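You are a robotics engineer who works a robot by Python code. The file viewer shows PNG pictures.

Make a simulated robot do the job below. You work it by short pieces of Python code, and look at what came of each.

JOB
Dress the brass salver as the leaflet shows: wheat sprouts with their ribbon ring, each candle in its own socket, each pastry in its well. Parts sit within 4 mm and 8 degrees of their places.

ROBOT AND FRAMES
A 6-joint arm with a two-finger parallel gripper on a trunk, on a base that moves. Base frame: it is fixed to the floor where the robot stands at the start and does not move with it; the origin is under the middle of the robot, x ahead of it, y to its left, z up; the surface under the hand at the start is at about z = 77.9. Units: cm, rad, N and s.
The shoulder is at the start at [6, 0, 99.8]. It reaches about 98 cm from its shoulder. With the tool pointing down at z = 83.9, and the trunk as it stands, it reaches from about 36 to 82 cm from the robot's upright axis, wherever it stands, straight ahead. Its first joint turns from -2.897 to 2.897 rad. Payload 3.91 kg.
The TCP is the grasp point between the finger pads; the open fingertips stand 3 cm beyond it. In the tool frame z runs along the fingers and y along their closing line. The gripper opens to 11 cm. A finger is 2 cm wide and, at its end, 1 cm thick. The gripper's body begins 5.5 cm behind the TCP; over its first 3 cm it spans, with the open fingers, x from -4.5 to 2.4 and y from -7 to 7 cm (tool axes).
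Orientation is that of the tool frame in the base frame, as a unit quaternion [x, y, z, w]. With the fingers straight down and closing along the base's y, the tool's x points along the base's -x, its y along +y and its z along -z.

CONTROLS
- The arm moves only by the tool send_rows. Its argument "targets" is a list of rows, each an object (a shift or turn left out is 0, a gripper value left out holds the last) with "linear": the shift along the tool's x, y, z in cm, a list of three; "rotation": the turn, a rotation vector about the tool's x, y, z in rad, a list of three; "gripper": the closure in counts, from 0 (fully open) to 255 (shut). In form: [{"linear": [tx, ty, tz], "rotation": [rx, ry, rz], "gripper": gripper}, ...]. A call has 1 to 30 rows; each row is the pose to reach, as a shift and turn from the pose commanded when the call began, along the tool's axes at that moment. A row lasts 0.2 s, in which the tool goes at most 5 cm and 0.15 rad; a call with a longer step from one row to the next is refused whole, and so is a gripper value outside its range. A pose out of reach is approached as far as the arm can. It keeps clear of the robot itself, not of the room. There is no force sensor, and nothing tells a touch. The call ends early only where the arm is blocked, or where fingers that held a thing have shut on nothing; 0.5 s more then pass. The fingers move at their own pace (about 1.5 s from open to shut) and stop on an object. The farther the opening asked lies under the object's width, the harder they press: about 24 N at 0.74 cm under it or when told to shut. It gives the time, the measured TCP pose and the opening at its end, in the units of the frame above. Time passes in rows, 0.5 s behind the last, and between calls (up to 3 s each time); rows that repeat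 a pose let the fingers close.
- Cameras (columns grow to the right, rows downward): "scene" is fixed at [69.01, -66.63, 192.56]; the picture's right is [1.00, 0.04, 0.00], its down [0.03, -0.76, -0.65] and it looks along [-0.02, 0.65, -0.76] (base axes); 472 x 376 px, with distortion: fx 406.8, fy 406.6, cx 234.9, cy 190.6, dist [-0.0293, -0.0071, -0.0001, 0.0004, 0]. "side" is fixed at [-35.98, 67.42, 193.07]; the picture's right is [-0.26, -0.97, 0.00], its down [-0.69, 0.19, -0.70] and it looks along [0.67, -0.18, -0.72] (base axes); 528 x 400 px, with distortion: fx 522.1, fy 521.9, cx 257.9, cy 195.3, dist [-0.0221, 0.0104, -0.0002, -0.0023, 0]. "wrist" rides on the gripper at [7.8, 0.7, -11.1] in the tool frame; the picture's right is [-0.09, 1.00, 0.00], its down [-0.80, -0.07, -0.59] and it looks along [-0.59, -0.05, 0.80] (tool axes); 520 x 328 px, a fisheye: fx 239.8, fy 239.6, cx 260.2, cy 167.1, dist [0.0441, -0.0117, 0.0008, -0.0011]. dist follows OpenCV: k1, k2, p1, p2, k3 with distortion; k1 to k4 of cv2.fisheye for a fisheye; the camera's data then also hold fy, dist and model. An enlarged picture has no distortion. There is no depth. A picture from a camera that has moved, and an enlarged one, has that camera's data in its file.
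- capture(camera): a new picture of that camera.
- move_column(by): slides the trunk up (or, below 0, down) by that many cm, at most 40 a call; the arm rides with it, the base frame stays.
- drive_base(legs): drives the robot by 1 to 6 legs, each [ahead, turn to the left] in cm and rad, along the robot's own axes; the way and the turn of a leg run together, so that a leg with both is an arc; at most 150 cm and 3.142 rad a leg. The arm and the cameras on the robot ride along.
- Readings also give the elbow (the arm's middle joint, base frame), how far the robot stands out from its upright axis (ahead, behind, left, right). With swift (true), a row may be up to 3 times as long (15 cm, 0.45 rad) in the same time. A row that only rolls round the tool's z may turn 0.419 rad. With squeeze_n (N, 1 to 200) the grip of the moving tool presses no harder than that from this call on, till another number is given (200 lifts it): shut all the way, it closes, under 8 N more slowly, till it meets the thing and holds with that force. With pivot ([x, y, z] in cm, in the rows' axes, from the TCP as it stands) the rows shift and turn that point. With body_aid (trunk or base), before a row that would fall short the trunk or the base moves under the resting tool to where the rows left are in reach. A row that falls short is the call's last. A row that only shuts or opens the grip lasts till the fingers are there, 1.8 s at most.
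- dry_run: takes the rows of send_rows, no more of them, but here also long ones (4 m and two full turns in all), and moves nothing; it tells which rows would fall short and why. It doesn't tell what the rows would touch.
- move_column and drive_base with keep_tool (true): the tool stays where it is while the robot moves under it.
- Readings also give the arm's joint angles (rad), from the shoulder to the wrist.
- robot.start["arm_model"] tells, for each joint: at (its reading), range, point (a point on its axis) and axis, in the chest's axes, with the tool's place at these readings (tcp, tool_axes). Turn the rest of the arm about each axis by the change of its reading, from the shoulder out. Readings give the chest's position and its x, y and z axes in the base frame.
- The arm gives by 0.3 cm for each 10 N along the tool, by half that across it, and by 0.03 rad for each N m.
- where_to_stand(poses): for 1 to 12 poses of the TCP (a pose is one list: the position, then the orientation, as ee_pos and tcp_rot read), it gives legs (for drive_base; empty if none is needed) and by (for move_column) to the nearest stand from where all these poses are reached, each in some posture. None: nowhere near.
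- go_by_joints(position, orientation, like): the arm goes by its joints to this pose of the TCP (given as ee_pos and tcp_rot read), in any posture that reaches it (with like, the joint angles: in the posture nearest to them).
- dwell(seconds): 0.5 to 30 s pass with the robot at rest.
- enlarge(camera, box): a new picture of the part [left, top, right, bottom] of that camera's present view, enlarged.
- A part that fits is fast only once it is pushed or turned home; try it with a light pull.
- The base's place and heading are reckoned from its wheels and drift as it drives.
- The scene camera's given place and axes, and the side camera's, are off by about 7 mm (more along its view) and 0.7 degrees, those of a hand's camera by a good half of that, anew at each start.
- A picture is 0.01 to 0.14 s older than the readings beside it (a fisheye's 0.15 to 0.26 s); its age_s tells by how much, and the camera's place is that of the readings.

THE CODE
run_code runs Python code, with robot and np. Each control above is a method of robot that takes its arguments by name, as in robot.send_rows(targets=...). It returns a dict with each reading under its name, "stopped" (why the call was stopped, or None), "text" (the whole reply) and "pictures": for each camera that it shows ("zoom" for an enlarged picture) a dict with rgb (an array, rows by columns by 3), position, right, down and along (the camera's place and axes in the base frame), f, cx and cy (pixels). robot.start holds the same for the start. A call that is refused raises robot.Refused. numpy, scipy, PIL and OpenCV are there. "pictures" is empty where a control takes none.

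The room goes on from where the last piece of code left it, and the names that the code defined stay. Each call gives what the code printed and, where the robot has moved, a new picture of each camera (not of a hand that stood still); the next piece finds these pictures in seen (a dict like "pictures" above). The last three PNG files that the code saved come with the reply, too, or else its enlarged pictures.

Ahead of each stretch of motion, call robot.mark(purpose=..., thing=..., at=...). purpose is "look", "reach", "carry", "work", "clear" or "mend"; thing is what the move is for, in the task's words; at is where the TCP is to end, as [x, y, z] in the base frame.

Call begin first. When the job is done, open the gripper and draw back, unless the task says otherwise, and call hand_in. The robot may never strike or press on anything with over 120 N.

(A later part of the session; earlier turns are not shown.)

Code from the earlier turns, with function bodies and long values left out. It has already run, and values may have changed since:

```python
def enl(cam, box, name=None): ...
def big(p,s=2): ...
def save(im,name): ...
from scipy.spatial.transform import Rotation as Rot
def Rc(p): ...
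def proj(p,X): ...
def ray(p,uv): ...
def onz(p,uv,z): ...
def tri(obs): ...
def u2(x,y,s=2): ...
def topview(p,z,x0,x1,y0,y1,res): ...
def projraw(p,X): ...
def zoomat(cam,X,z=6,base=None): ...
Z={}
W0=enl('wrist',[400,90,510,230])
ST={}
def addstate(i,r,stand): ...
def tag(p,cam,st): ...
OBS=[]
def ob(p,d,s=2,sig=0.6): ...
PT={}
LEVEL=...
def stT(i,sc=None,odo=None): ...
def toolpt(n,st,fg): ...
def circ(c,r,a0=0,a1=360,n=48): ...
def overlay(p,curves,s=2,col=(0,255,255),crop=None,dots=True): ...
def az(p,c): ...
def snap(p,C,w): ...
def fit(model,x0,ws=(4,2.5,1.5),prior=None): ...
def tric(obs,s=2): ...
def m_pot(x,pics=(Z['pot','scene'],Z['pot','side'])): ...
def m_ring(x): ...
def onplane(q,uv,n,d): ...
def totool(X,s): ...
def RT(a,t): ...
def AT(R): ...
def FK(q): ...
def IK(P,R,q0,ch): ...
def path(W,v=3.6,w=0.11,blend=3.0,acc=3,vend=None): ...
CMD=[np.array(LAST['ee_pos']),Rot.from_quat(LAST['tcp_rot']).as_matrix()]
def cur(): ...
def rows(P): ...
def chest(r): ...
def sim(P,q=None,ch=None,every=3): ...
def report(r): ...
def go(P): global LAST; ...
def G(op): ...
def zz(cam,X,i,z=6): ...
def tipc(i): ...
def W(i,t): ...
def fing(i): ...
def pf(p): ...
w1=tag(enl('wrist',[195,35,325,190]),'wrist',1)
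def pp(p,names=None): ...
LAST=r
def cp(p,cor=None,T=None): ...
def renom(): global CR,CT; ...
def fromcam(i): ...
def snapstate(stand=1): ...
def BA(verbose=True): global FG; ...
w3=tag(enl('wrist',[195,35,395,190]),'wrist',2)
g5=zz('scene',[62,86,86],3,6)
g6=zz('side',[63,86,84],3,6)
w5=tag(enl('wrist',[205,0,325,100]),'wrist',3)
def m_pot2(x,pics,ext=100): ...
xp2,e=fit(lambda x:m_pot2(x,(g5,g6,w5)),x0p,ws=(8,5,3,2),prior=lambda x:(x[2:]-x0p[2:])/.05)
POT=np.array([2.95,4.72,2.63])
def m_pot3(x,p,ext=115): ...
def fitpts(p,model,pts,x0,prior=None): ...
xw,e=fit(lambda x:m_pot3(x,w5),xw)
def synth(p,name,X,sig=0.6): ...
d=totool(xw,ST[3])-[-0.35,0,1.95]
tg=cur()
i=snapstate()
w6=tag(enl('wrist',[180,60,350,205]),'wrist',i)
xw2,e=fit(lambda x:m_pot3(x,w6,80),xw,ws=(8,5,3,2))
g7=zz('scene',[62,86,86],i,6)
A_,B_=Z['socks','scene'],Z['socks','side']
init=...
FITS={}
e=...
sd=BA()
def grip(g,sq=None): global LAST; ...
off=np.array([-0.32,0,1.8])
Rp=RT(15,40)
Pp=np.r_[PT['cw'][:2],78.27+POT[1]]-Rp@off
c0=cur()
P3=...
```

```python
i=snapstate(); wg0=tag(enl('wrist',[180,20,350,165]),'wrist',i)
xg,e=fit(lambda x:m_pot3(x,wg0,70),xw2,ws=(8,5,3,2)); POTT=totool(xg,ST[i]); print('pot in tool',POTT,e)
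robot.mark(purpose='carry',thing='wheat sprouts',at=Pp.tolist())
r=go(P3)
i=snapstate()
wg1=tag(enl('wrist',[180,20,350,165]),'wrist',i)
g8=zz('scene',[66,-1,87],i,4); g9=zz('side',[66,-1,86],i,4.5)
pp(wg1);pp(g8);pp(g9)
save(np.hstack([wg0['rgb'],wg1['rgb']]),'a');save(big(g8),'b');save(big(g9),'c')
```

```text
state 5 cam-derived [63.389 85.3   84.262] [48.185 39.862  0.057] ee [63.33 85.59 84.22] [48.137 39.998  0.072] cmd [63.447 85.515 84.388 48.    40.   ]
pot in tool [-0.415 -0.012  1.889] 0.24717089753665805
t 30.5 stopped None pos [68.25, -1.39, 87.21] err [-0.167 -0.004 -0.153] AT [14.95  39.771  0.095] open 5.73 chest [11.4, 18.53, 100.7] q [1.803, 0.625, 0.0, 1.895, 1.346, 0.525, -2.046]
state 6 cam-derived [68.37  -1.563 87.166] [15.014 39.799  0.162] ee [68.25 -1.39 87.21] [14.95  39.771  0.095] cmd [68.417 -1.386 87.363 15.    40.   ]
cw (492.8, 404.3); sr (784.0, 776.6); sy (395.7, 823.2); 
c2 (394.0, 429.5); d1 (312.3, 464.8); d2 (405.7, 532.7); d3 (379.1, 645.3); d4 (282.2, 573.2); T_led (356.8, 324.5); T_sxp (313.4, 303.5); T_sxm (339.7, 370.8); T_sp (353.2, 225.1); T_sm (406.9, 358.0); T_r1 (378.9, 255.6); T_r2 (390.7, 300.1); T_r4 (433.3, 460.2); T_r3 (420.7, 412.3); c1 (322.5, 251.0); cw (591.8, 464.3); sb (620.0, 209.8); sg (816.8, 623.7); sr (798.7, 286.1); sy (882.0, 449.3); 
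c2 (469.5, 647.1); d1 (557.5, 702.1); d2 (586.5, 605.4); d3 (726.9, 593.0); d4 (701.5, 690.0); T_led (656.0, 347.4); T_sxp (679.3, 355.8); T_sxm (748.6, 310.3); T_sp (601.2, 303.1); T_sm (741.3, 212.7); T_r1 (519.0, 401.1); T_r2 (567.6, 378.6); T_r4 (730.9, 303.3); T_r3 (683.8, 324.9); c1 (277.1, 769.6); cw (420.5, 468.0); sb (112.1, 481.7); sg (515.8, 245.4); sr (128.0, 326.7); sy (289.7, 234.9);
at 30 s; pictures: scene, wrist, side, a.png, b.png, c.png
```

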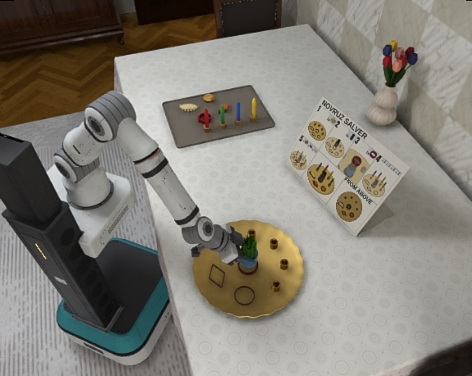

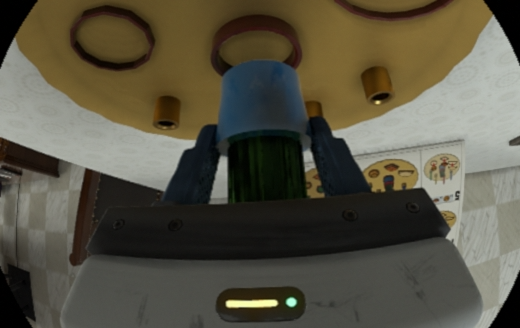

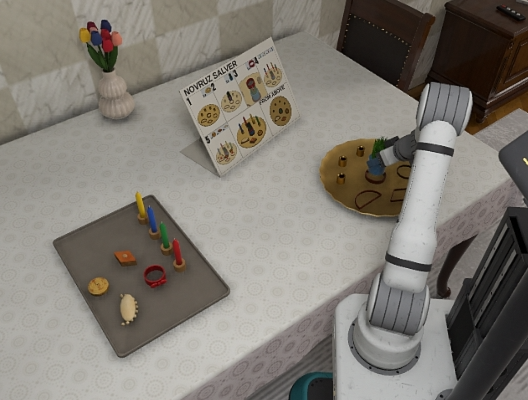

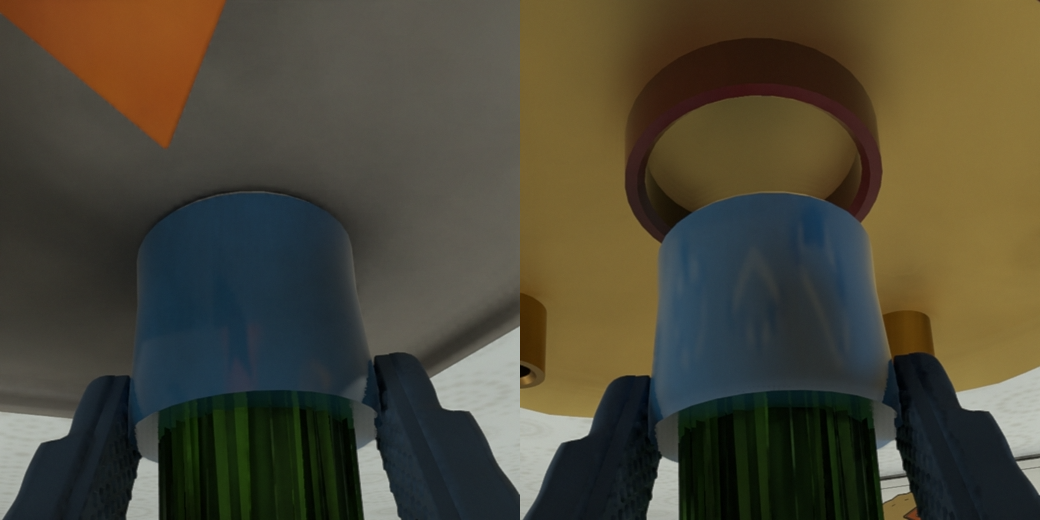

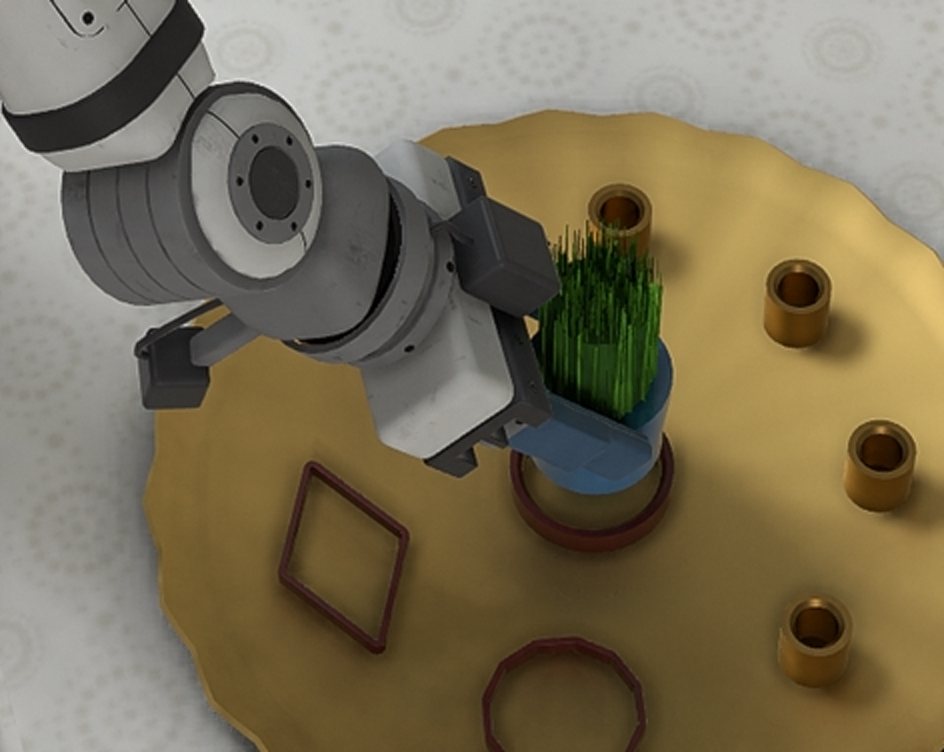

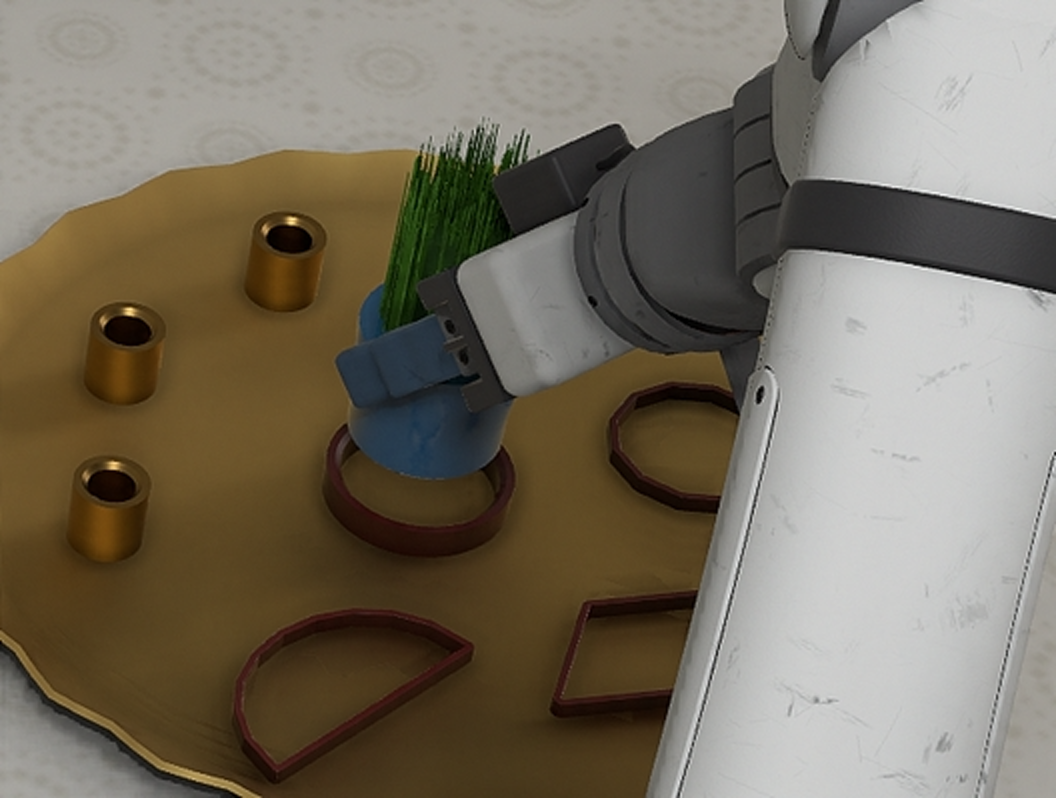

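```python
i=6
h1=zz('scene',[69.8,-1,83],i,6); h2=zz('side',[69.8,-1,83],i,6)
pb=W(i,POTT)-[0,0,POT[1]]; print('predicted base',pb)
def m_base(x,pics=(h1,h2)):
    return [(p,circ(x,POT[2],az(p,pb)-75,az(p,pb)+75)) for p in pics]
xb,e=fit(m_base,pb+[.1,.4,0],ws=(5,3,2,1.5)); print('base (fixed cams)',xb,e,'well',PT['cw'],'delta',PT['cw']-xb)
xc,e=fitpts(wg1,lambda x:[circ(x,3.3,n=400),circ(x-[0,0,1.2],3.3,n=400)],[[(210,360),(724,335),(275,478),(680,440),(480,166)],[(476,75),(300,130),(650,125)]],PT['cw']); print(xc,e)
def m_well(x,p=wg1,R=3.3,h=1.2):
    a=az(p,PT['cw']); return [(p,circ(x,R,a-125,a+125,80)),(p,circ(x-[0,0,h],R,a-65,a+65))]
xc,e=fit(m_well,xc); xg1,e1=fit(lambda x:m_pot3(x,wg1,70),W(i,POTT)) if False else (W(i,POTT),0)
print('well (wrist)',xc,e,'delta',xc-pb)
ws1=tag(enl('wrist',[60,0,200,140]),'wrist',i); ws2=tag(enl('wrist',[330,40,420,130]),'wrist',i)
save(np.hstack([overlay(p,[C for q,C in m_base(xb,[p])],crop=(xb,500,500)) for p in (h1,h2)]),'a')
save(np.hstack([overlay(wg1,[C for q,C in m_well(xc)],s=1),ws2['rgb']]),'b'); save(big(ws1),'c'); pp(ws1);pp(ws2)
```

```text
predicted base [69.849 -1.176 81.261]
base (fixed cams) [69.85  -0.897 81.4  ] 0.24488647448698014 well [69.771 -1.023 79.477] delta [-0.079 -0.126 -1.924]
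[69.784 -1.31  79.197] 2.7485383091502253
well (wrist) [69.738 -1.347 79.275] 0.012991848379680086 delta [-0.111 -0.171 -1.986]
sg (906.5, 943.0); 
sb (511.7, 729.9);
at 30 s; pictures: a.png, b.png, c.png
```

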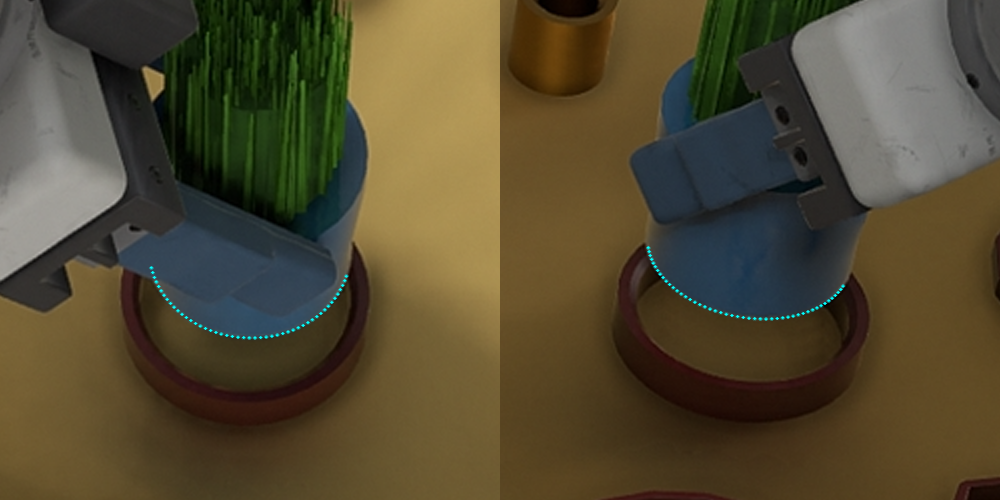

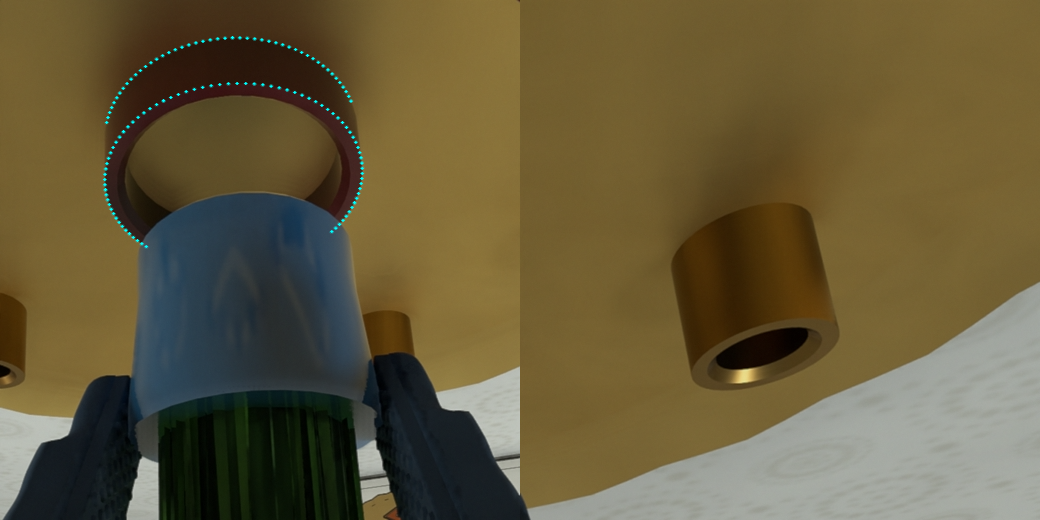

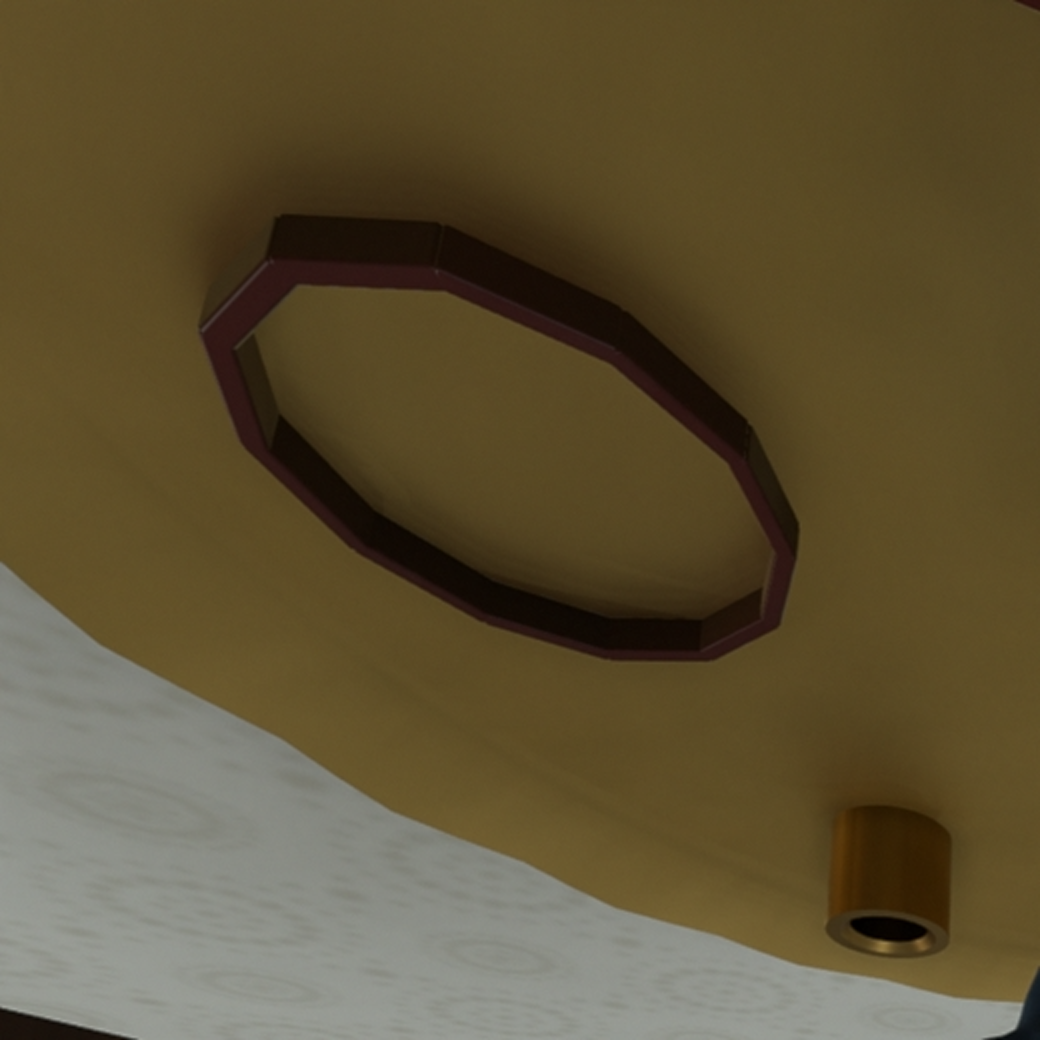

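```python
synth(wg1,'cw',xc,1.0); ob(ws1,dict(sg=(887.5,933)),sig=1.0); ob(ws2,dict(sb=(245,354)),s=1,sig=1.5)
ob(g8,dict(T_sm=(409.5,348.5))); ob(g9,dict(T_sp=(593,300)))
c0=cur(); tg=c0+[-.095,-.15,-3.28,0,0]
robot.mark(purpose='carry',thing='wheat sprouts',at=tg[:3].tolist())
r=go([c0+[-.06,-.09,-.5,0,0],c0+[-.095,-.15,-1.15,0,0],c0+[-.095,-.15,-1.75,0,0],c0+[-.095,-.15,-2.25,0,0],c0+[-.095,-.15,-2.7,0,0],c0+[-.095,-.15,-3.05,0,0],tg])
i=snapstate()
wg2=tag(enl('wrist',[180,20,350,165]),'wrist',i)
xc2,e=fit(lambda x:m_well(x,wg2),xc,ws=(6,4,2,1.5)); print('well-base',xc2-(W(i,POTT)-[0,0,POT[1]]),e)
h1=zz('scene',[69.8,-1,83],i,6); h2=zz('side',[69.8,-1,83],i,6)
save(overlay(wg2,[C for q,C in m_well(xc2,wg2)]),'a'); save(np.hstack([overlay(p,[],crop=(xb,600,600)) for p in (h1,h2)]),'b')
```

```text
t 32.2 stopped None pos [68.29, -1.6, 84.24] err [-0.032 -0.064  0.157] AT [15.09  39.887  0.149] open 5.73 chest [11.38, 18.54, 100.71] q [1.808, 0.684, 0.0, 1.897, 1.45, 0.518, -2.171]
state 7 cam-derived [68.12  -1.638 84.29 ] [15.184 40.07   0.034] ee [68.29 -1.6  84.24] [15.09  39.887  0.149] cmd [68.322 -1.536 84.083 15.    40.   ]
well-base [ 0.015 -0.034  1.118] 0.0851795081896903
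at 32 s; pictures: scene, wrist, side, a.png, b.png
```

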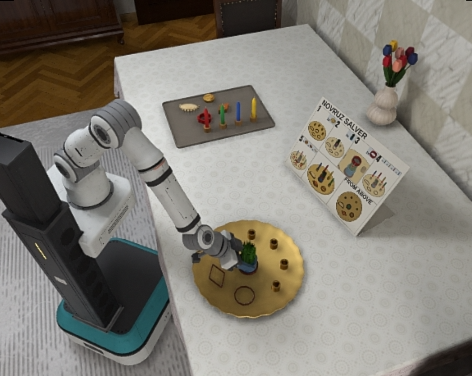

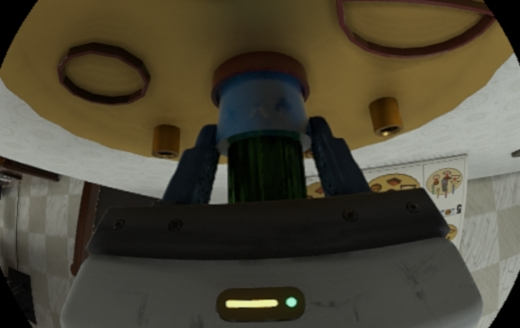

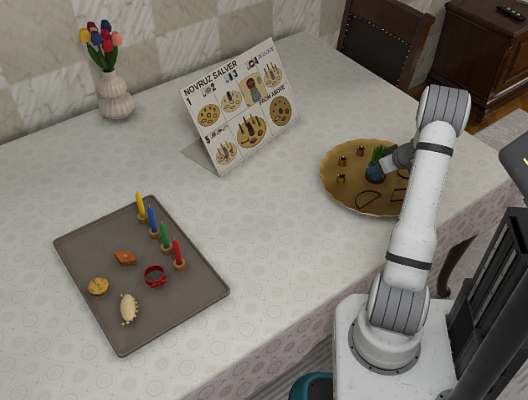

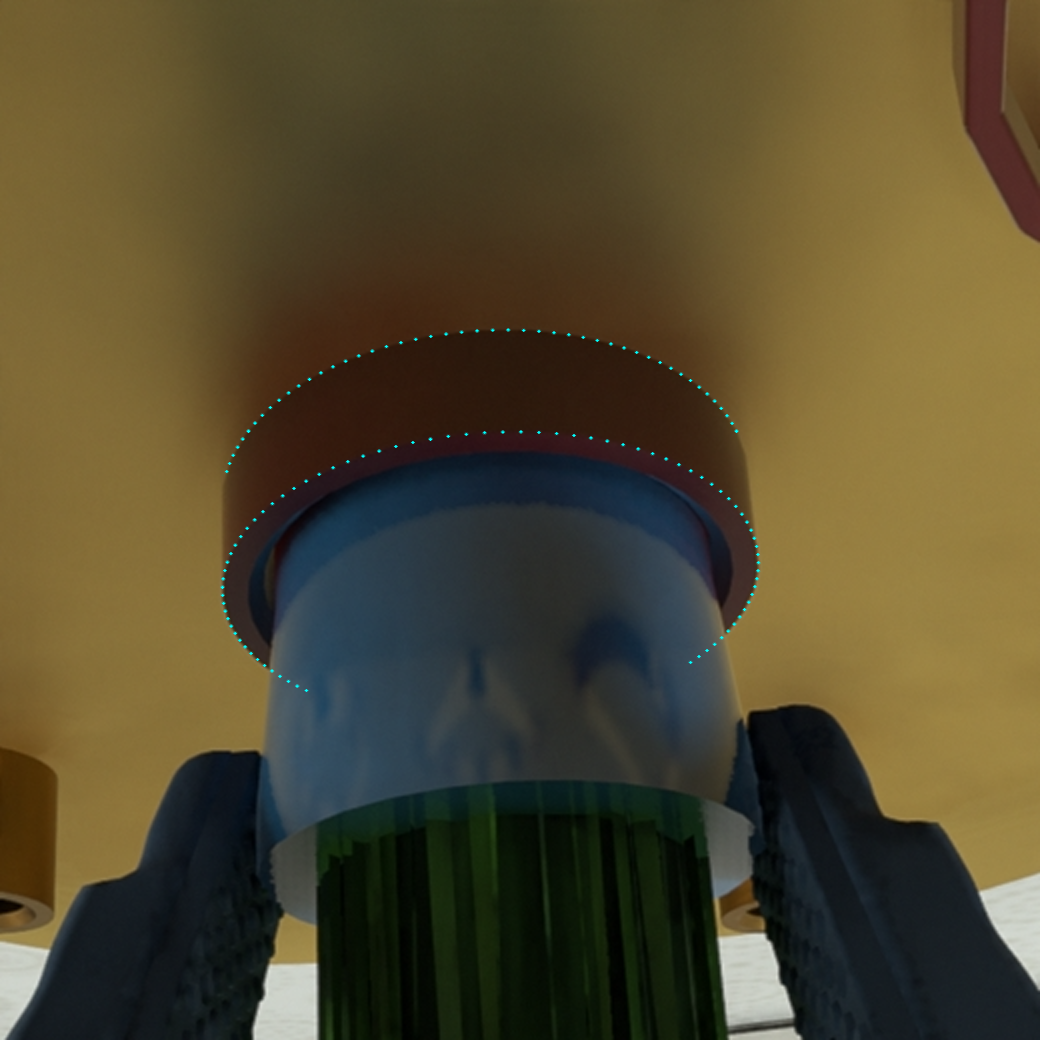

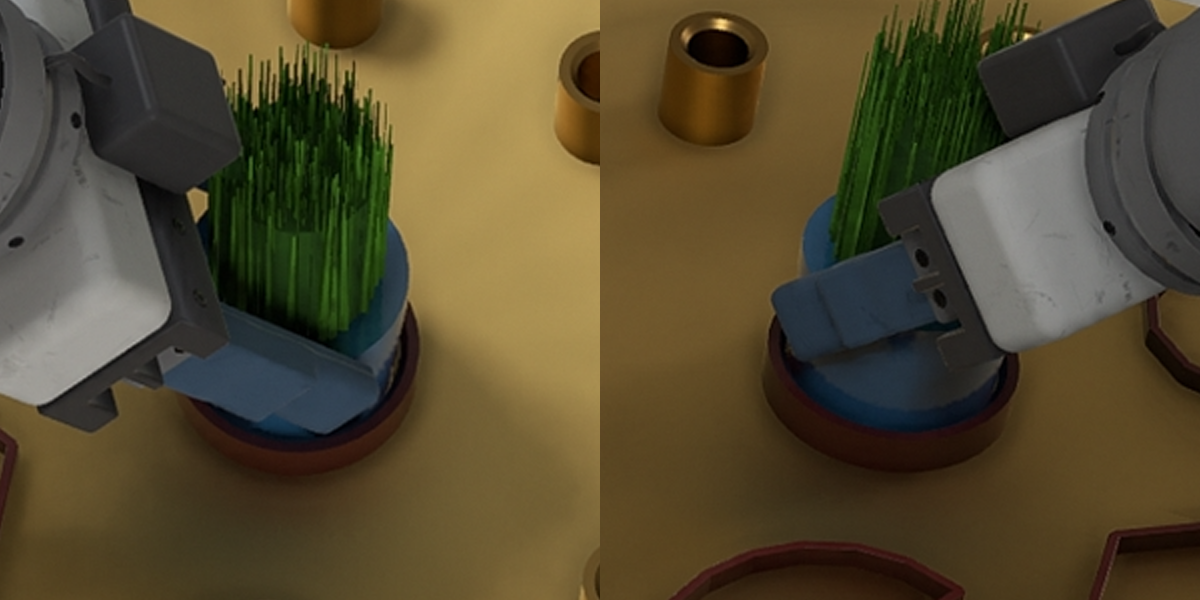

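```python
sd=BA()
for n in ['sb','sr','sy','sg','cw','wr','pnb']: print(n,PT[n],sd[4][n])
c2,e=tric([(Z['past','scene'],(515,464)),(Z['pakh','side'],(699,501))])
def m_ringv(x,p,c=None,ri=None,ro=None):
    a=az(p,c2 if c is None else c); ri=ri or x[4]; ro=ro or x[3]
    return [(p,circ(x[:3],ro,a+95,a+265)),(p,circ(x[:3],ri,a-180,a+180,72)),(p,circ(x[:3]-[0,0,2.0],ri,a+135,a+225,24))]
xr,e=fit(lambda x:m_ringv(x,Z['pakh','side'])+m_ringv(x,w1)+m_ringv(x,w3)+m_ringv(x,Z['past','scene']),[*c2+[0,0,.07],2.78,2.48],ws=(2,1.5,1.25)); print('ring',xr,e)
q=cp(Z['pakh','side']); b1_,b2_=onz(q,u2(653,664),79.5),onz(q,u2(848,581),79.5); print('bow az',np.degrees(np.arctan2(*(b1_-b2_)[1::-1]))+90)
kn,e=tric([(Z['pakh','side'],(754,626)),(w1,(824,229)),(W0,(241,430))]); print('knot',kn,e,np.degrees(np.arctan2(*(kn-xr[:3])[1::-1]))%360,np.linalg.norm((kn-xr[:3])[:2]))
DC=np.mean([PT[k] for k in('d1','d2','d3','d4')],0); print('target',np.degrees(np.arctan2(*(DC-PT['cw'])[1::-1]))%360,np.degrees(np.arctan2(*(PT['sb']-PT['sg'])[1::-1]))+90)
Rr=RT(12,30); RINGT=np.array([-0.375,0,1.83]); Pr=xr[:3]-Rr@RINGT; print(Pr)
c0=cur(); back=c0[:3]-CMD[1]@[0,0,12]
P4=path([c0,[*back,15,40],[52,35,98,15,30],[*(Pr-Rr@[0,0,16]),12,30],[*(Pr-Rr@[0,0,5]),12,30]],v=4.6,blend=2.5); sim(P4,every=2)
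```

```text
rms 0.4839433227650712
{'scene': array([-0.067,  0.007, -0.897, -0.004,  0.008, -0.001]), 'side': array([ 0.237,  0.053,  0.043,  0.   ,  0.001, -0.006]), 'wrist': array([-0.274,  0.107,  0.626,  0.001,  0.   ,  0.004])} [0.971 3.008 0.082] {0: array([-0.018, -0.044, -0.017]), 1: array([0., 0., 0.])}
SC 0 [ 0.027  0.064 -0.072] [-1.857  1.374 -0.699]
SC 1 [-0.065 -0.043  0.027] [-0.404 -1.511 -0.291]
SC 2 [-0.016 -0.19  -0.005] [-3.458  0.212 -1.995]
SC 3 [-0.016  0.011  0.02 ] [ 2.631 -0.747 -0.234]
SC 4 [ 0.036  0.081 -0.043] [0.318 0.301 0.326]
SC 6 [0.054 0.149 0.1  ] [ 0.915 -1.787  1.175]
sb [70.876 10.243 80.815] [0.129 0.128 0.125]
sr [78.237  6.537 80.813] [0.138 0.136 0.126]
sy [81.225 -1.134 80.812] [0.149 0.148 0.127]
sg [78.298 -8.832 80.81 ] [0.157 0.157 0.128]
cw [69.734 -1.196 79.42 ] [0.143 0.143 0.129]
wr [52.279 64.715 90.912] [0.091 0.097 0.108]
pnb [56.506 75.738 78.37 ] [0.1   0.104 0.124]
ring [50.895 71.68  80.269  2.789  2.484] 0.24073701279024887
bow az 192.1272303162694
knot [47.868 71.064 79.429] [np.float64(0.038506172070650255), np.float64(0.012108972879402952), np.float64(0.03583859051011856)] 191.50312589948123 3.0893710169147903
target 201.3224607279669 201.26170759699113
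[49.683 71.422 81.667]
0 [67.5 -1.8 85.1 15.  40. ] [ 1.82  0.65  1.91  1.41  0.53 -2.14] 0.0
2 [63.5 -2.8 90.  15.  40. ] [ 1.88  0.51  1.99  1.27  0.58 -2.04] 0.0
4 [59.5  2.5 94.  15.  38.4] [ 1.84  0.31  2.16  1.21  0.55 -1.94] 0.0
6 [57.5 11.3 95.1 15.  36.1] [ 1.66  0.17  2.32  1.23  0.43 -1.81] 0.0
8 [55.4 20.1 96.2 15.  33.9] [ 1.42  0.04  2.42  1.1   0.3  -1.49] 0.0
10 [53.4 28.8 97.2 15.  31.6] [ 1.13 -0.04  2.46  0.53  0.2  -0.69] 0.0
12 [51.2 37.6 97.8 14.8 30. ] [ 0.83 -0.05  2.44 -0.25  0.23  0.34] 0.0
14 [48.7 46.3 97.2 14.  30. ] [ 0.54  0.01  2.39 -0.7   0.32  1.04] 0.0
16 [46.2 55.  96.6 13.3 30. ] [ 0.3   0.12  2.28 -0.81  0.44  1.36] 0.0
18 [43.6 63.6 96.  12.5 30. ] [ 0.12  0.26  2.11 -0.8   0.56  1.5 ] 0.0
20 [43.9 70.1 91.9 12.  30. ] [ 0.06  0.44  1.96 -0.83  0.57  1.6 ] 0.0
22 [46.7 70.8 87.  12.  30. ] [ 0.11  0.56  1.92 -0.95  0.5   1.7 ] 0.0
23 [47.2 70.9 86.  12.  30. ] [ 0.12  0.59  1.91 -0.97  0.48  1.72] 0.0
rows 24 max joint step 0.55
at 32 s; pictures: none, as the robot has not moved
```

```python
P4=path([c0,[*back,15,40],[59,33,99,15,22],[*(Pr-Rr@[0,0,17]),12,26],[*(Pr-Rr@[0,0,5]),12,30]],v=4.6,blend=2.5); sim(P4,every=1)
# clearance model: points on the hand, tested against upright cylinders
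def box(x0,x1,y0,y1,z0,z1,s=.7):
    g=[np.linspace(a,b,max(2,int((b-a)/s)+2)) for a,b in((x0,x1),(y0,y1),(z0,z1))]; return np.stack(np.meshgrid(*g),-1).reshape(-1,3)
def hand(op):
    H={'rail':box(-2.5,2.5,-5.8,5.8,-10.2,-5.5),'box':box(-4.5,-2.4,-1.6,1.6,-9.5,-6),'cam':box(6.3,10.6,-.7,2.1,-14.2,-10.2),'wrist':box(-4.5,4.5,-4.5,4.5,-25,-10.5,1.5)}
    for s in(1,-1):
        H['fin%d'%s]=np.vstack([box(-1,1,op/2,op/2+1.05,1,3,.5),box(-1.1,1.1,op/2,op/2+1.65,-5.5,1,.5)])*[1,s,1]
    return H
def clearance(P,op,obst,held=None):
    P=np.array(P); t=np.linspace(0,len(P)-1,len(P)*4); D=np.stack([np.interp(t,np.arange(len(P)),P[:,k]) for k in range(P.shape[1])],1)
    H=hand(op)
    if held is not None: H['held']=held
    for n,(x,y,r,top) in obst.items():
        best=(99,)
        for ti,p in zip(t,D):
            if np.hypot(p[0]-x,p[1]-y)>30: continue
            R=RT(p[3],p[4])
            for k,h in H.items():
                X=p[:3]+h@R.T; a=np.hypot(X[:,0]-x,X[:,1]-y)-r; b=X[:,2]-top
                d=np.where((a>0)&(b>0),np.hypot(a,b),np.maximum(a,b)).min()
                if d<best[0]: best=(round(float(d),2),k,round(float(ti),1))
        if best[0]<4: print('clear',n,best)
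OB={k:(*PT[k][:2],.85,91) for k in('wr','wg','wb','wy')}
OB.update({'h'+k:(*PT[k][:2],1.65,80.8) for k in('wr','wg','wb','wy')})
OB.update({k:(*PT[k][:2],1.35,80.85) for k in('sr','sg','sb','sy')})
OB['sprouts']=(*PT['cw'][:2],2.4,90.6); OB['pot']=(*PT['cw'][:2],2.95,83)
clearance(np.vstack([P4,[*Pr,12,30]]),7.2,OB)
```

```text
0 [67.5 -1.7 85.1 15.  40. ] [ 1.82  0.65  1.91  1.41  0.53 -2.14] 0.0
1 [66.  -2.2 87.  15.  40. ] [ 1.84  0.59  1.95  1.36  0.54 -2.1 ] 0.0
2 [63.6 -2.8 89.9 15.  40. ] [ 1.88  0.51  1.99  1.28  0.57 -2.04] 0.0
3 [61.1 -1.8 93.1 15.  39.2] [ 1.9   0.41  2.05  1.18  0.59 -1.95] 0.0
4 [60.6  2.4 94.2 15.  37.1] [ 1.82  0.33  2.12  1.14  0.54 -1.84] 0.0
5 [60.3  6.8 94.9 15.  34.9] [ 1.72  0.27  2.18  1.07  0.48 -1.71] 0.0
6 [60.1 11.2 95.6 15.  32.8] [ 1.62  0.21  2.22  0.97  0.42 -1.52] 0.0
7 [59.9 15.5 96.3 15.  30.6] [ 1.5   0.17  2.24  0.81  0.39 -1.27] 0.0
8 [59.7 19.9 96.9 15.  28.5] [ 1.38  0.13  2.25  0.6   0.37 -0.97] 0.0
9 [59.4 24.3 97.6 15.  26.3] [ 1.26  0.11  2.24  0.39  0.38 -0.65] 0.0
10 [59.2 28.6 98.3 15.  24.2] [ 1.14  0.1   2.21  0.2   0.42 -0.37] 0.0
11 [58.6 33.  98.8 14.9 22.6] [ 1.02  0.1   2.19  0.07  0.46 -0.14] 0.0
12 [57.  37.1 98.7 14.7 22.5] [ 0.9   0.09  2.21 -0.04  0.45  0.07] 0.0
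13 [55.1 41.1 98.4 14.3 22.9] [ 0.78  0.08  2.23 -0.15  0.44  0.29] 0.0
14 [53.2 45.1 98.1 14.  23.3] [ 0.66  0.09  2.23 -0.27  0.44  0.52] 0.0
15 [51.3 49.1 97.9 13.7 23.8] [ 0.54  0.11  2.22 -0.38  0.46  0.73] 0.0
16 [49.4 53.1 97.6 13.4 24.2] [ 0.43  0.14  2.19 -0.47  0.49  0.92] 0.0
17 [47.4 57.  97.3 13.  24.6] [ 0.32  0.18  2.15 -0.53  0.52  1.08] 0.0
18 [45.5 61.  97.  12.7 25.1] [ 0.22  0.22  2.1  -0.57  0.57  1.21] 0.0
19 [43.6 65.  96.7 12.4 25.5] [ 0.13  0.28  2.03 -0.6   0.61  1.31] 0.0
20 [42.3 68.9 95.5 12.1 26.3] [ 0.06  0.35  1.96 -0.63  0.64  1.41] 0.0
21 [44.  70.2 91.8 12.  27.8] [ 0.08  0.45  1.94 -0.75  0.57  1.52] 0.0
22 [45.6 70.6 88.9 12.  28.9] [ 0.1   0.52  1.93 -0.85  0.52  1.61] 0.0
23 [46.7 70.8 87.  12.  29.6] [ 0.11  0.56  1.92 -0.93  0.5   1.68] 0.0
24 [47.2 70.9 86.  12.  30. ] [ 0.12  0.59  1.91 -0.97  0.48  1.72] 0.0
rows 25 max joint step 0.32
clear wr (1.0, 'fin-1', 25.0)
clear hwr (0.28, 'fin-1', 25.0)
clear sprouts (1.16, 'fin-1', 0.0)
clear pot (0.62, 'fin-1', 0.0)
at 32 s; pictures: none, as the robot has not moved
```

```python
P4=path([c0,[*back,15,40],[59.5,28,99,15,19],[*(Pr-Rr@[0,0,17]),12,25],[*(Pr-Rr@[0,0,5]),12,30]],v=4.2,blend=2.5)
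robot.mark(purpose='clear',thing='wheat sprouts',at=back.tolist())
r=grip(G(7.0))
robot.mark(purpose='reach',thing='ribbon ring',at=Pr.tolist())
r=go(P4)
i=snapstate()
def wz(X,i,half=55):
    u,v=projraw(cp(ST[i]['w']),X)[0]; u=min(max(u,half),520-half); v=min(max(v,half),328-half)
    return tag(enl('wrist',[int(u-half),int(v-half),int(u+half),int(v+half)]),'wrist',i)
w7=wz(xr[:3],i,65); g10=zz('scene',[49,72,84],i,6); g11=zz('side',[49,72,84],i,5)
save(overlay(w7,[C for q,C in m_ringv(xr,w7)]),'a')
PS1=zz('scene',[69.8,-1,84],i,6); PS2=zz('side',[69.8,-1,84],i,6)
save(np.hstack([g10['rgb'],g11['rgb'][:376]]),'b'); save(np.hstack([overlay(p,[],crop=([69.8,-1,84],600,700)) for p in (PS1,PS2)]),'c')
```

```text
t 33.8 stopped None pos [68.16, -1.67, 84.06] err [-0.162 -0.134 -0.023] AT [15.09  39.887  0.149] open 7.02 chest [11.4, 18.53, 100.7] q [1.808, 0.684, 0.0, 1.901, 1.459, 0.518, -2.18]
t 39.8 stopped None pos [47.09, 70.96, 85.96] err [-0.147  0.058 -0.037] AT [11.973 29.823 -0.1  ] open 7.02 chest [11.4, 18.56, 100.7] q [0.113, 0.604, 0.0, 1.908, -0.983, 0.48, 1.735]
state 8 cam-derived [47.078 71.005 85.938] [11.945 29.851 -0.097] ee [47.09 70.96 85.96] [11.973 29.823 -0.1  ] cmd [47.237 70.902 85.997 12.    30.   ]
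at 40 s; pictures: scene, wrist, side, a.png, b.png, c.png
```

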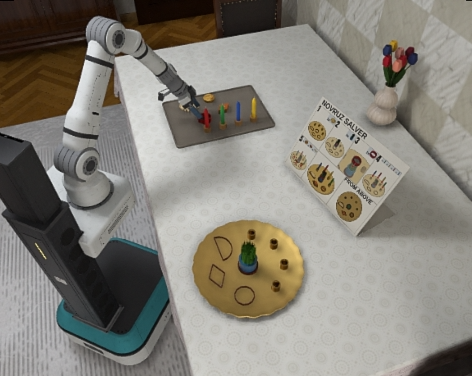

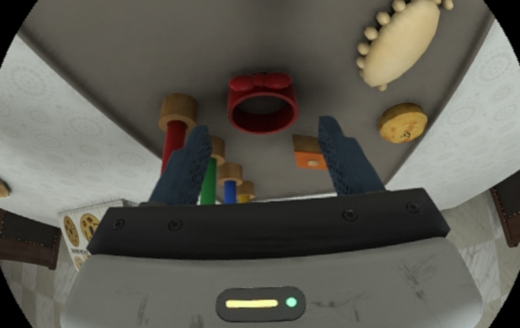

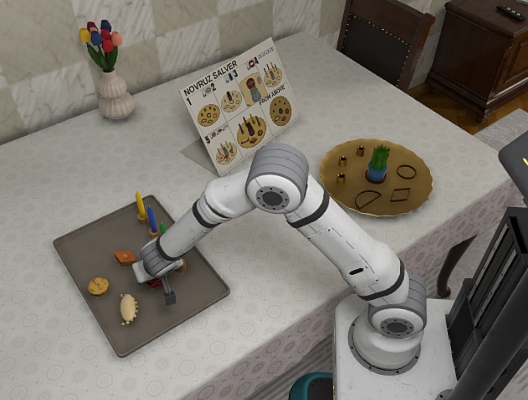

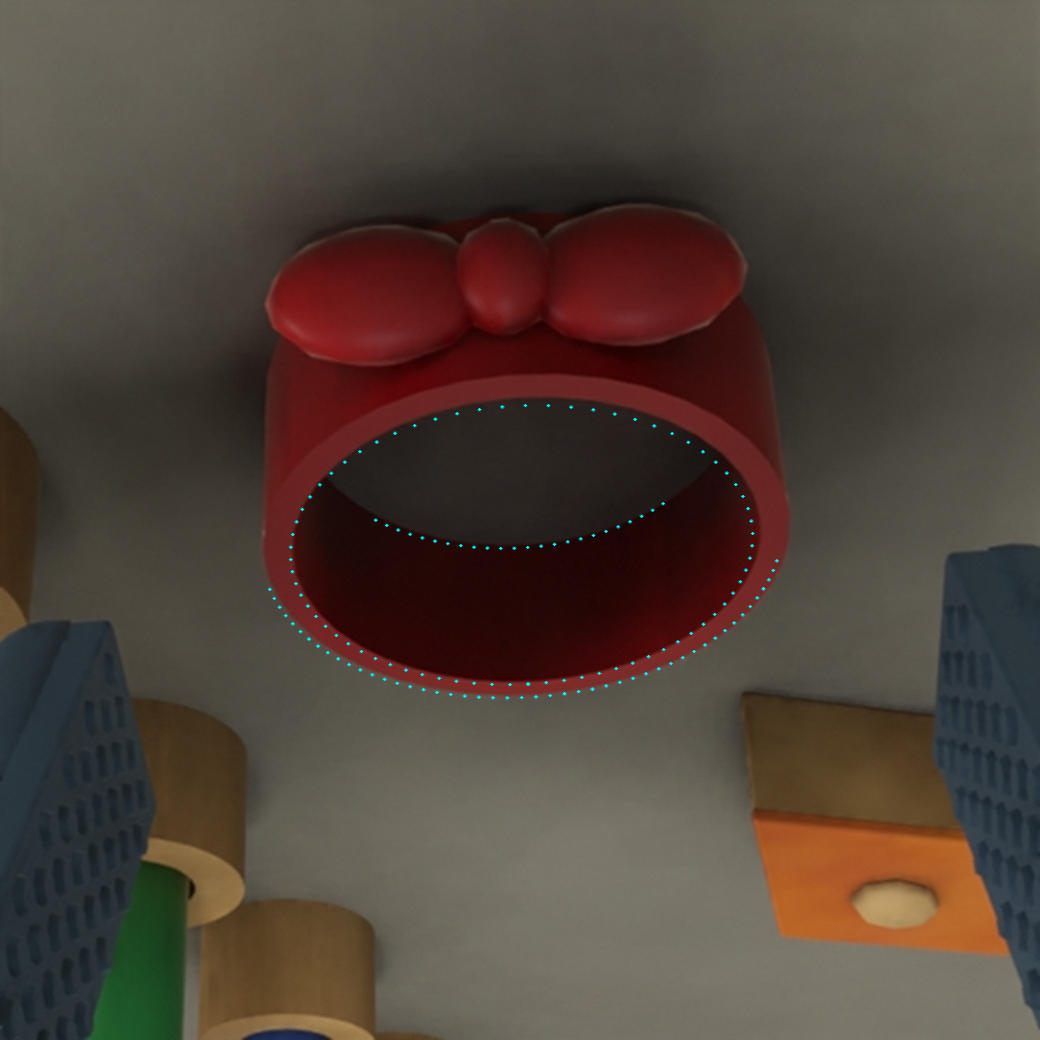

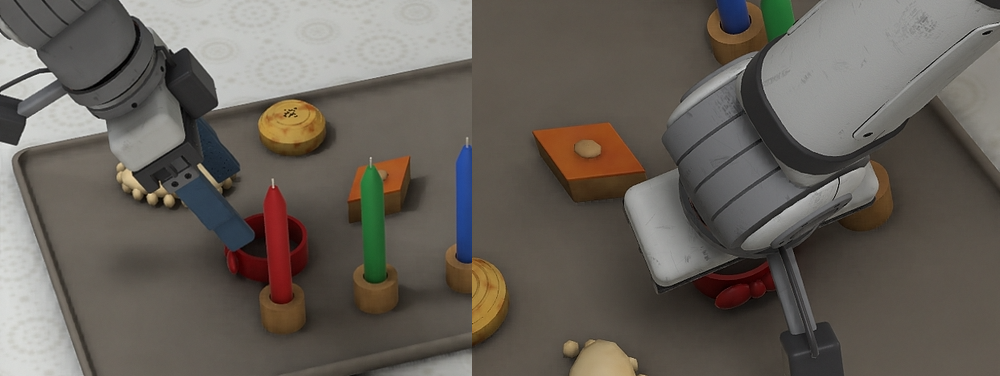

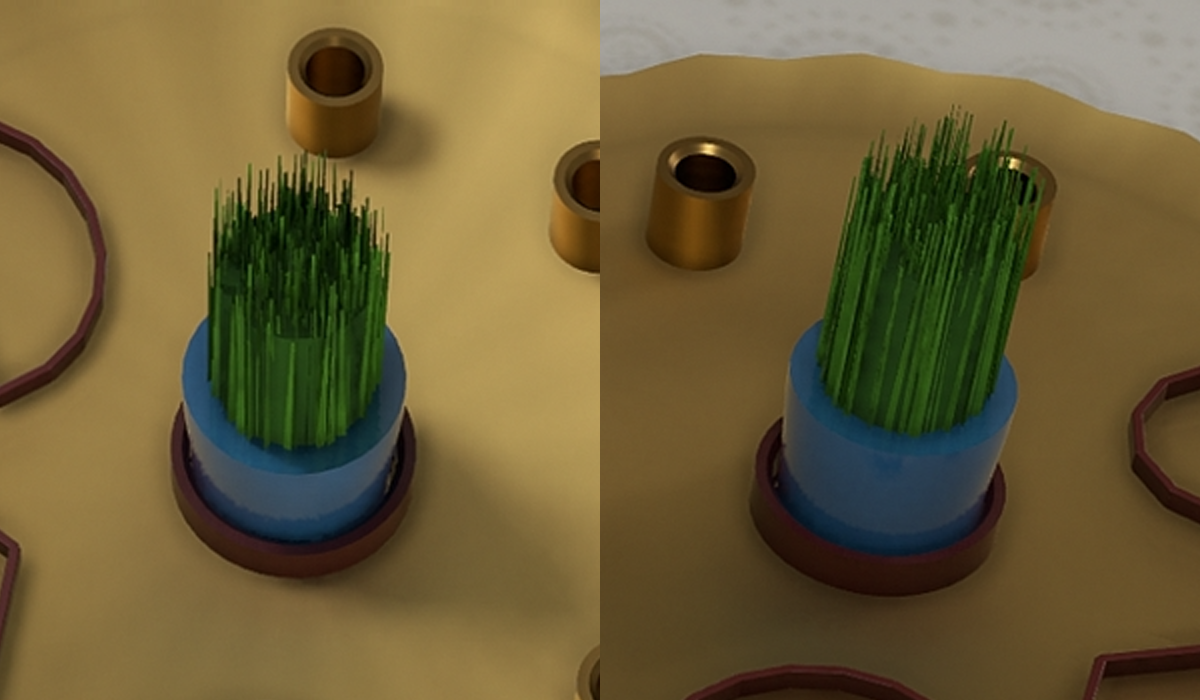

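```python
def rimfit(pics,x0):
    return fit(lambda x:[(p,circ(x,POT[0],az(p,x0)-118,az(p,x0)+118,72)) for p in pics],x0,ws=(2,1.5,1.25))
POTC,e=rimfit((PS1,PS2),PT['cw']+[0,0,3.52]); print('pot rim',POTC,POTC-PT['cw'],e)
def m_rw(x,p,c,ro=2.8,ri=2.5):
    a=az(p,c); return [(p,circ(x[:3],ro,a-180,a+180,90)),(p,circ(x[:3],ri,a-180,a+180,90)),(p,circ(x[:3]-[0,0,x[3]],ri,a+140,a+220,24))]
xrw,e=fit(lambda x:m_rw(x,w7,xr[:3]),[*xr[:3]+[-.1,.05,.03],2.0],ws=(4,2.5,1.5)); print(xrw,e,totool(xrw[:3],ST[i]))
q=cp(w7); b1_,b2_=onz(q,u2(747,266),xrw[2]-.85),onz(q,u2(266,303),xrw[2]-.85); print('bow az',np.degrees(np.arctan2(*(b1_-b2_)[1::-1]))+90)
d=totool(xrw[:3],ST[i])-RINGT; tg=cur(); tg[:3]+=ST[i]['R']@d; print(tg,Pr)
assert np.linalg.norm(tg[:3]-Pr)<.4
robot.mark(purpose='reach',thing='ribbon ring',at=tg[:3].tolist())
r=go(path([cur(),tg],v=1.6,acc=2))
i=snapstate(); w8=wz(xr[:3],i,70)
xrw2,e=fit(lambda x:m_rw(x,w8,xr[:3]),xrw,ws=(6,4,2.5,1.5)); print(xrw2,e,totool(xrw2[:3],ST[i]))
save(overlay(w8,[C for q,C in m_rw(xrw2,w8,xr[:3])]),'a')
```

```text
pot rim [69.675 -1.207 83.033] [-0.059 -0.011  3.612] 0.1675115947643006
[50.757 71.713 80.302  1.995] 0.22037306084750458 [-0.444 -0.059  6.753]
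bow az 191.13660833694166
[49.707 71.357 81.761 12.    30.   ] [49.683 71.422 81.667]
t 41.7 stopped None pos [49.6, 71.34, 81.74] err [-0.107 -0.017 -0.021] AT [11.973 29.823 -0.1  ] open 7.02 chest [11.4, 18.56, 100.7] q [0.152, 0.709, 0.0, 1.861, -1.094, 0.431, 1.824]
state 9 cam-derived [49.7   71.269 81.615] [11.941 29.886 -0.045] ee [49.6  71.34 81.74] [11.973 29.823 -0.1  ] cmd [49.707 71.357 81.761 12.    30.   ]
[50.954 71.623 80.198  1.995] 0.244971135465073 [-0.421  0.087  1.876]
at 42 s; pictures: scene, wrist, side, a.png
```

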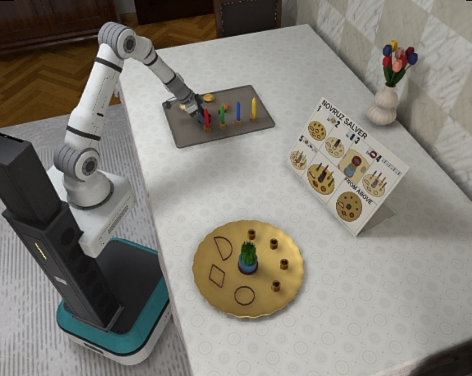

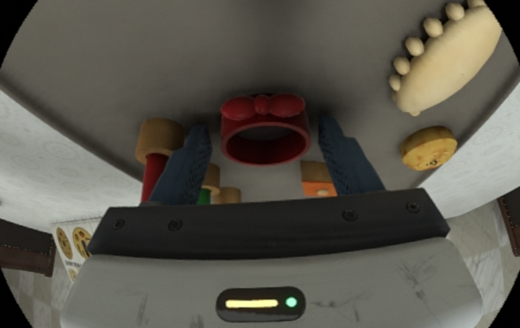

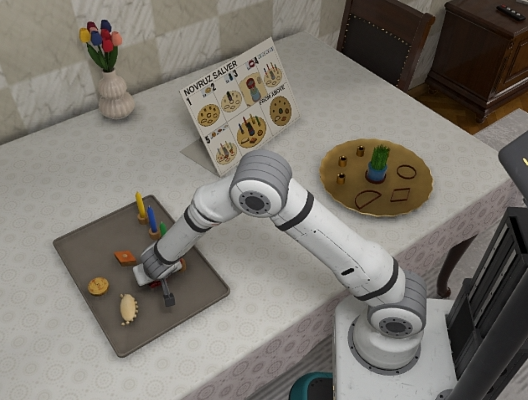

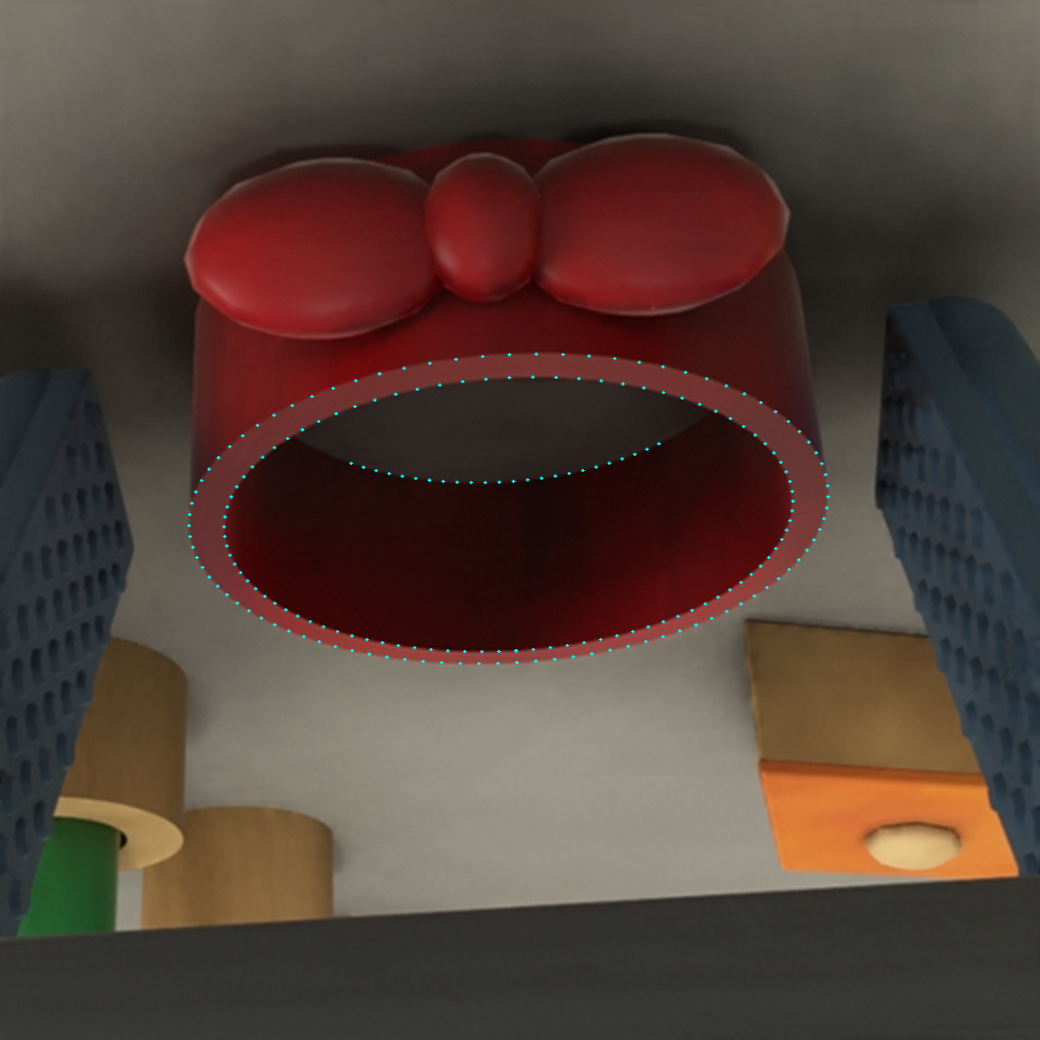

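```python
r=grip(255,12)
i=snapstate(); w9=wz(xr[:3],i,70)
def tilted(C,c,tx,ty): return (C-c)@Rot.from_rotvec([tx,ty,0]).as_matrix().T+c
def m_rt(x,p,c,ro=2.8,ri=2.5):
    a=az(p,c); L=[circ(x[:3],ro,a-70,a+70,40),circ(x[:3],ro,a+110,a+250,40),circ(x[:3],ri,a-180,a+180,90),circ(x[:3]-[0,0,2],ri,a+145,a+215,24)]
    return [(p,tilted(C,x[:3],x[3],x[4])) for C in L]
x9,e=fit(lambda x:m_rt(x,w9,xr[:3]),[*W(i,[-.42,0,1.876]),0,0],ws=(5,3,2,1.5)); RINGT=totool(x9[:3],ST[i]); print(x9,e,RINGT)
save(overlay(w9,[C for q,C in m_rt(x9,w9,xr[:3])]),'a')
c0=cur(); Rh=RT(22,30); Ph=np.r_[POTC[:2]+[0,-.15],93.4]-Rh@RINGT
P5=path([c0,c0+[-.5,0,4,0,0],[47.5,71.5,97.5,12,26],[60,35,100,16,21],[*Ph[:2]+[-.5,2],98.5,22,30],[*Ph,22,30]],v=4.2,blend=2.5); sim(P5,every=2)
held=(np.vstack([circ([0,0,0],2.9),circ([0,0,-2],2.9)]))@RT(0,30)+RINGT
clearance(P5,5.6,OB,held)
```

```text
t 43.1 stopped None pos [49.66, 71.34, 81.74] err [-0.047 -0.017 -0.021] AT [11.863 29.826 -0.07 ] open 5.54 chest [11.39, 18.56, 100.7] q [0.154, 0.709, 0.0, 1.859, -1.086, 0.431, 1.813]
state 10 cam-derived [49.686 71.244 81.748] [12.051 29.759 -0.112] ee [49.66 71.34 81.74] [11.863 29.826 -0.07 ] cmd [49.707 71.357 81.761 12.    30.   ]
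[50.894 71.489 80.345 -0.    -0.002] 0.24343391055893088 [-0.374 -0.01   1.83 ]
0 [49.6 71.4 82.9 12.  30. ] [ 0.15  0.67  1.86 -1.03  0.45  1.75] 0.0
2 [48.8 71.4 88.8 12.  28.9] [ 0.14  0.56  1.85 -0.81  0.52  1.52] 0.0
4 [48.  70.3 96.8 12.1 26.1] [ 0.15  0.42  1.82 -0.55  0.67  1.23] 0.0
6 [50.5 62.6 98.1 13.  24.8] [ 0.29  0.3   1.96 -0.48  0.6   1.04] 0.0
8 [53.2 54.8 98.6 13.8 23.7] [ 0.46  0.21  2.06 -0.38  0.54  0.79] 0.0
10 [55.9 46.9 99.2 14.7 22.6] [ 0.66  0.15  2.12 -0.22  0.5   0.46] 0.0
12 [58.6 39.1 99.7 15.6 21.6] [ 0.87  0.13  2.13 -0.04  0.51  0.09] 0.0
14 [60.9 31.1 99.8 16.7 22. ] [ 1.08  0.13  2.12  0.13  0.52 -0.27] 0.0
16 [62.8 23.  99.5 18.1 24.1] [ 1.29  0.17  2.09  0.33  0.52 -0.66] 0.0
18 [64.6 14.9 99.1 19.5 26.2] [ 1.48  0.24  2.01  0.5   0.57 -1.  ] 0.0
20 [66.5  6.9 98.8 20.9 28.3] [ 1.64  0.34  1.89  0.6   0.65 -1.24] 0.0
22 [68.1  0.1 97.2 21.9 29.8] [ 1.75  0.46  1.76  0.66  0.71 -1.4 ] 0.0
24 [68.5 -1.8 94.8 22.  30. ] [ 1.78  0.52  1.73  0.69  0.7  -1.46] 0.0
rows 25 max joint step 0.2
clear wr (1.4, 'rail', 0.0)
clear hwr (1.57, 'fin-1', 0.0)
clear sprouts (0.86, 'held', 24.0)
at 43 s; pictures: scene, wrist, side, a.png
```

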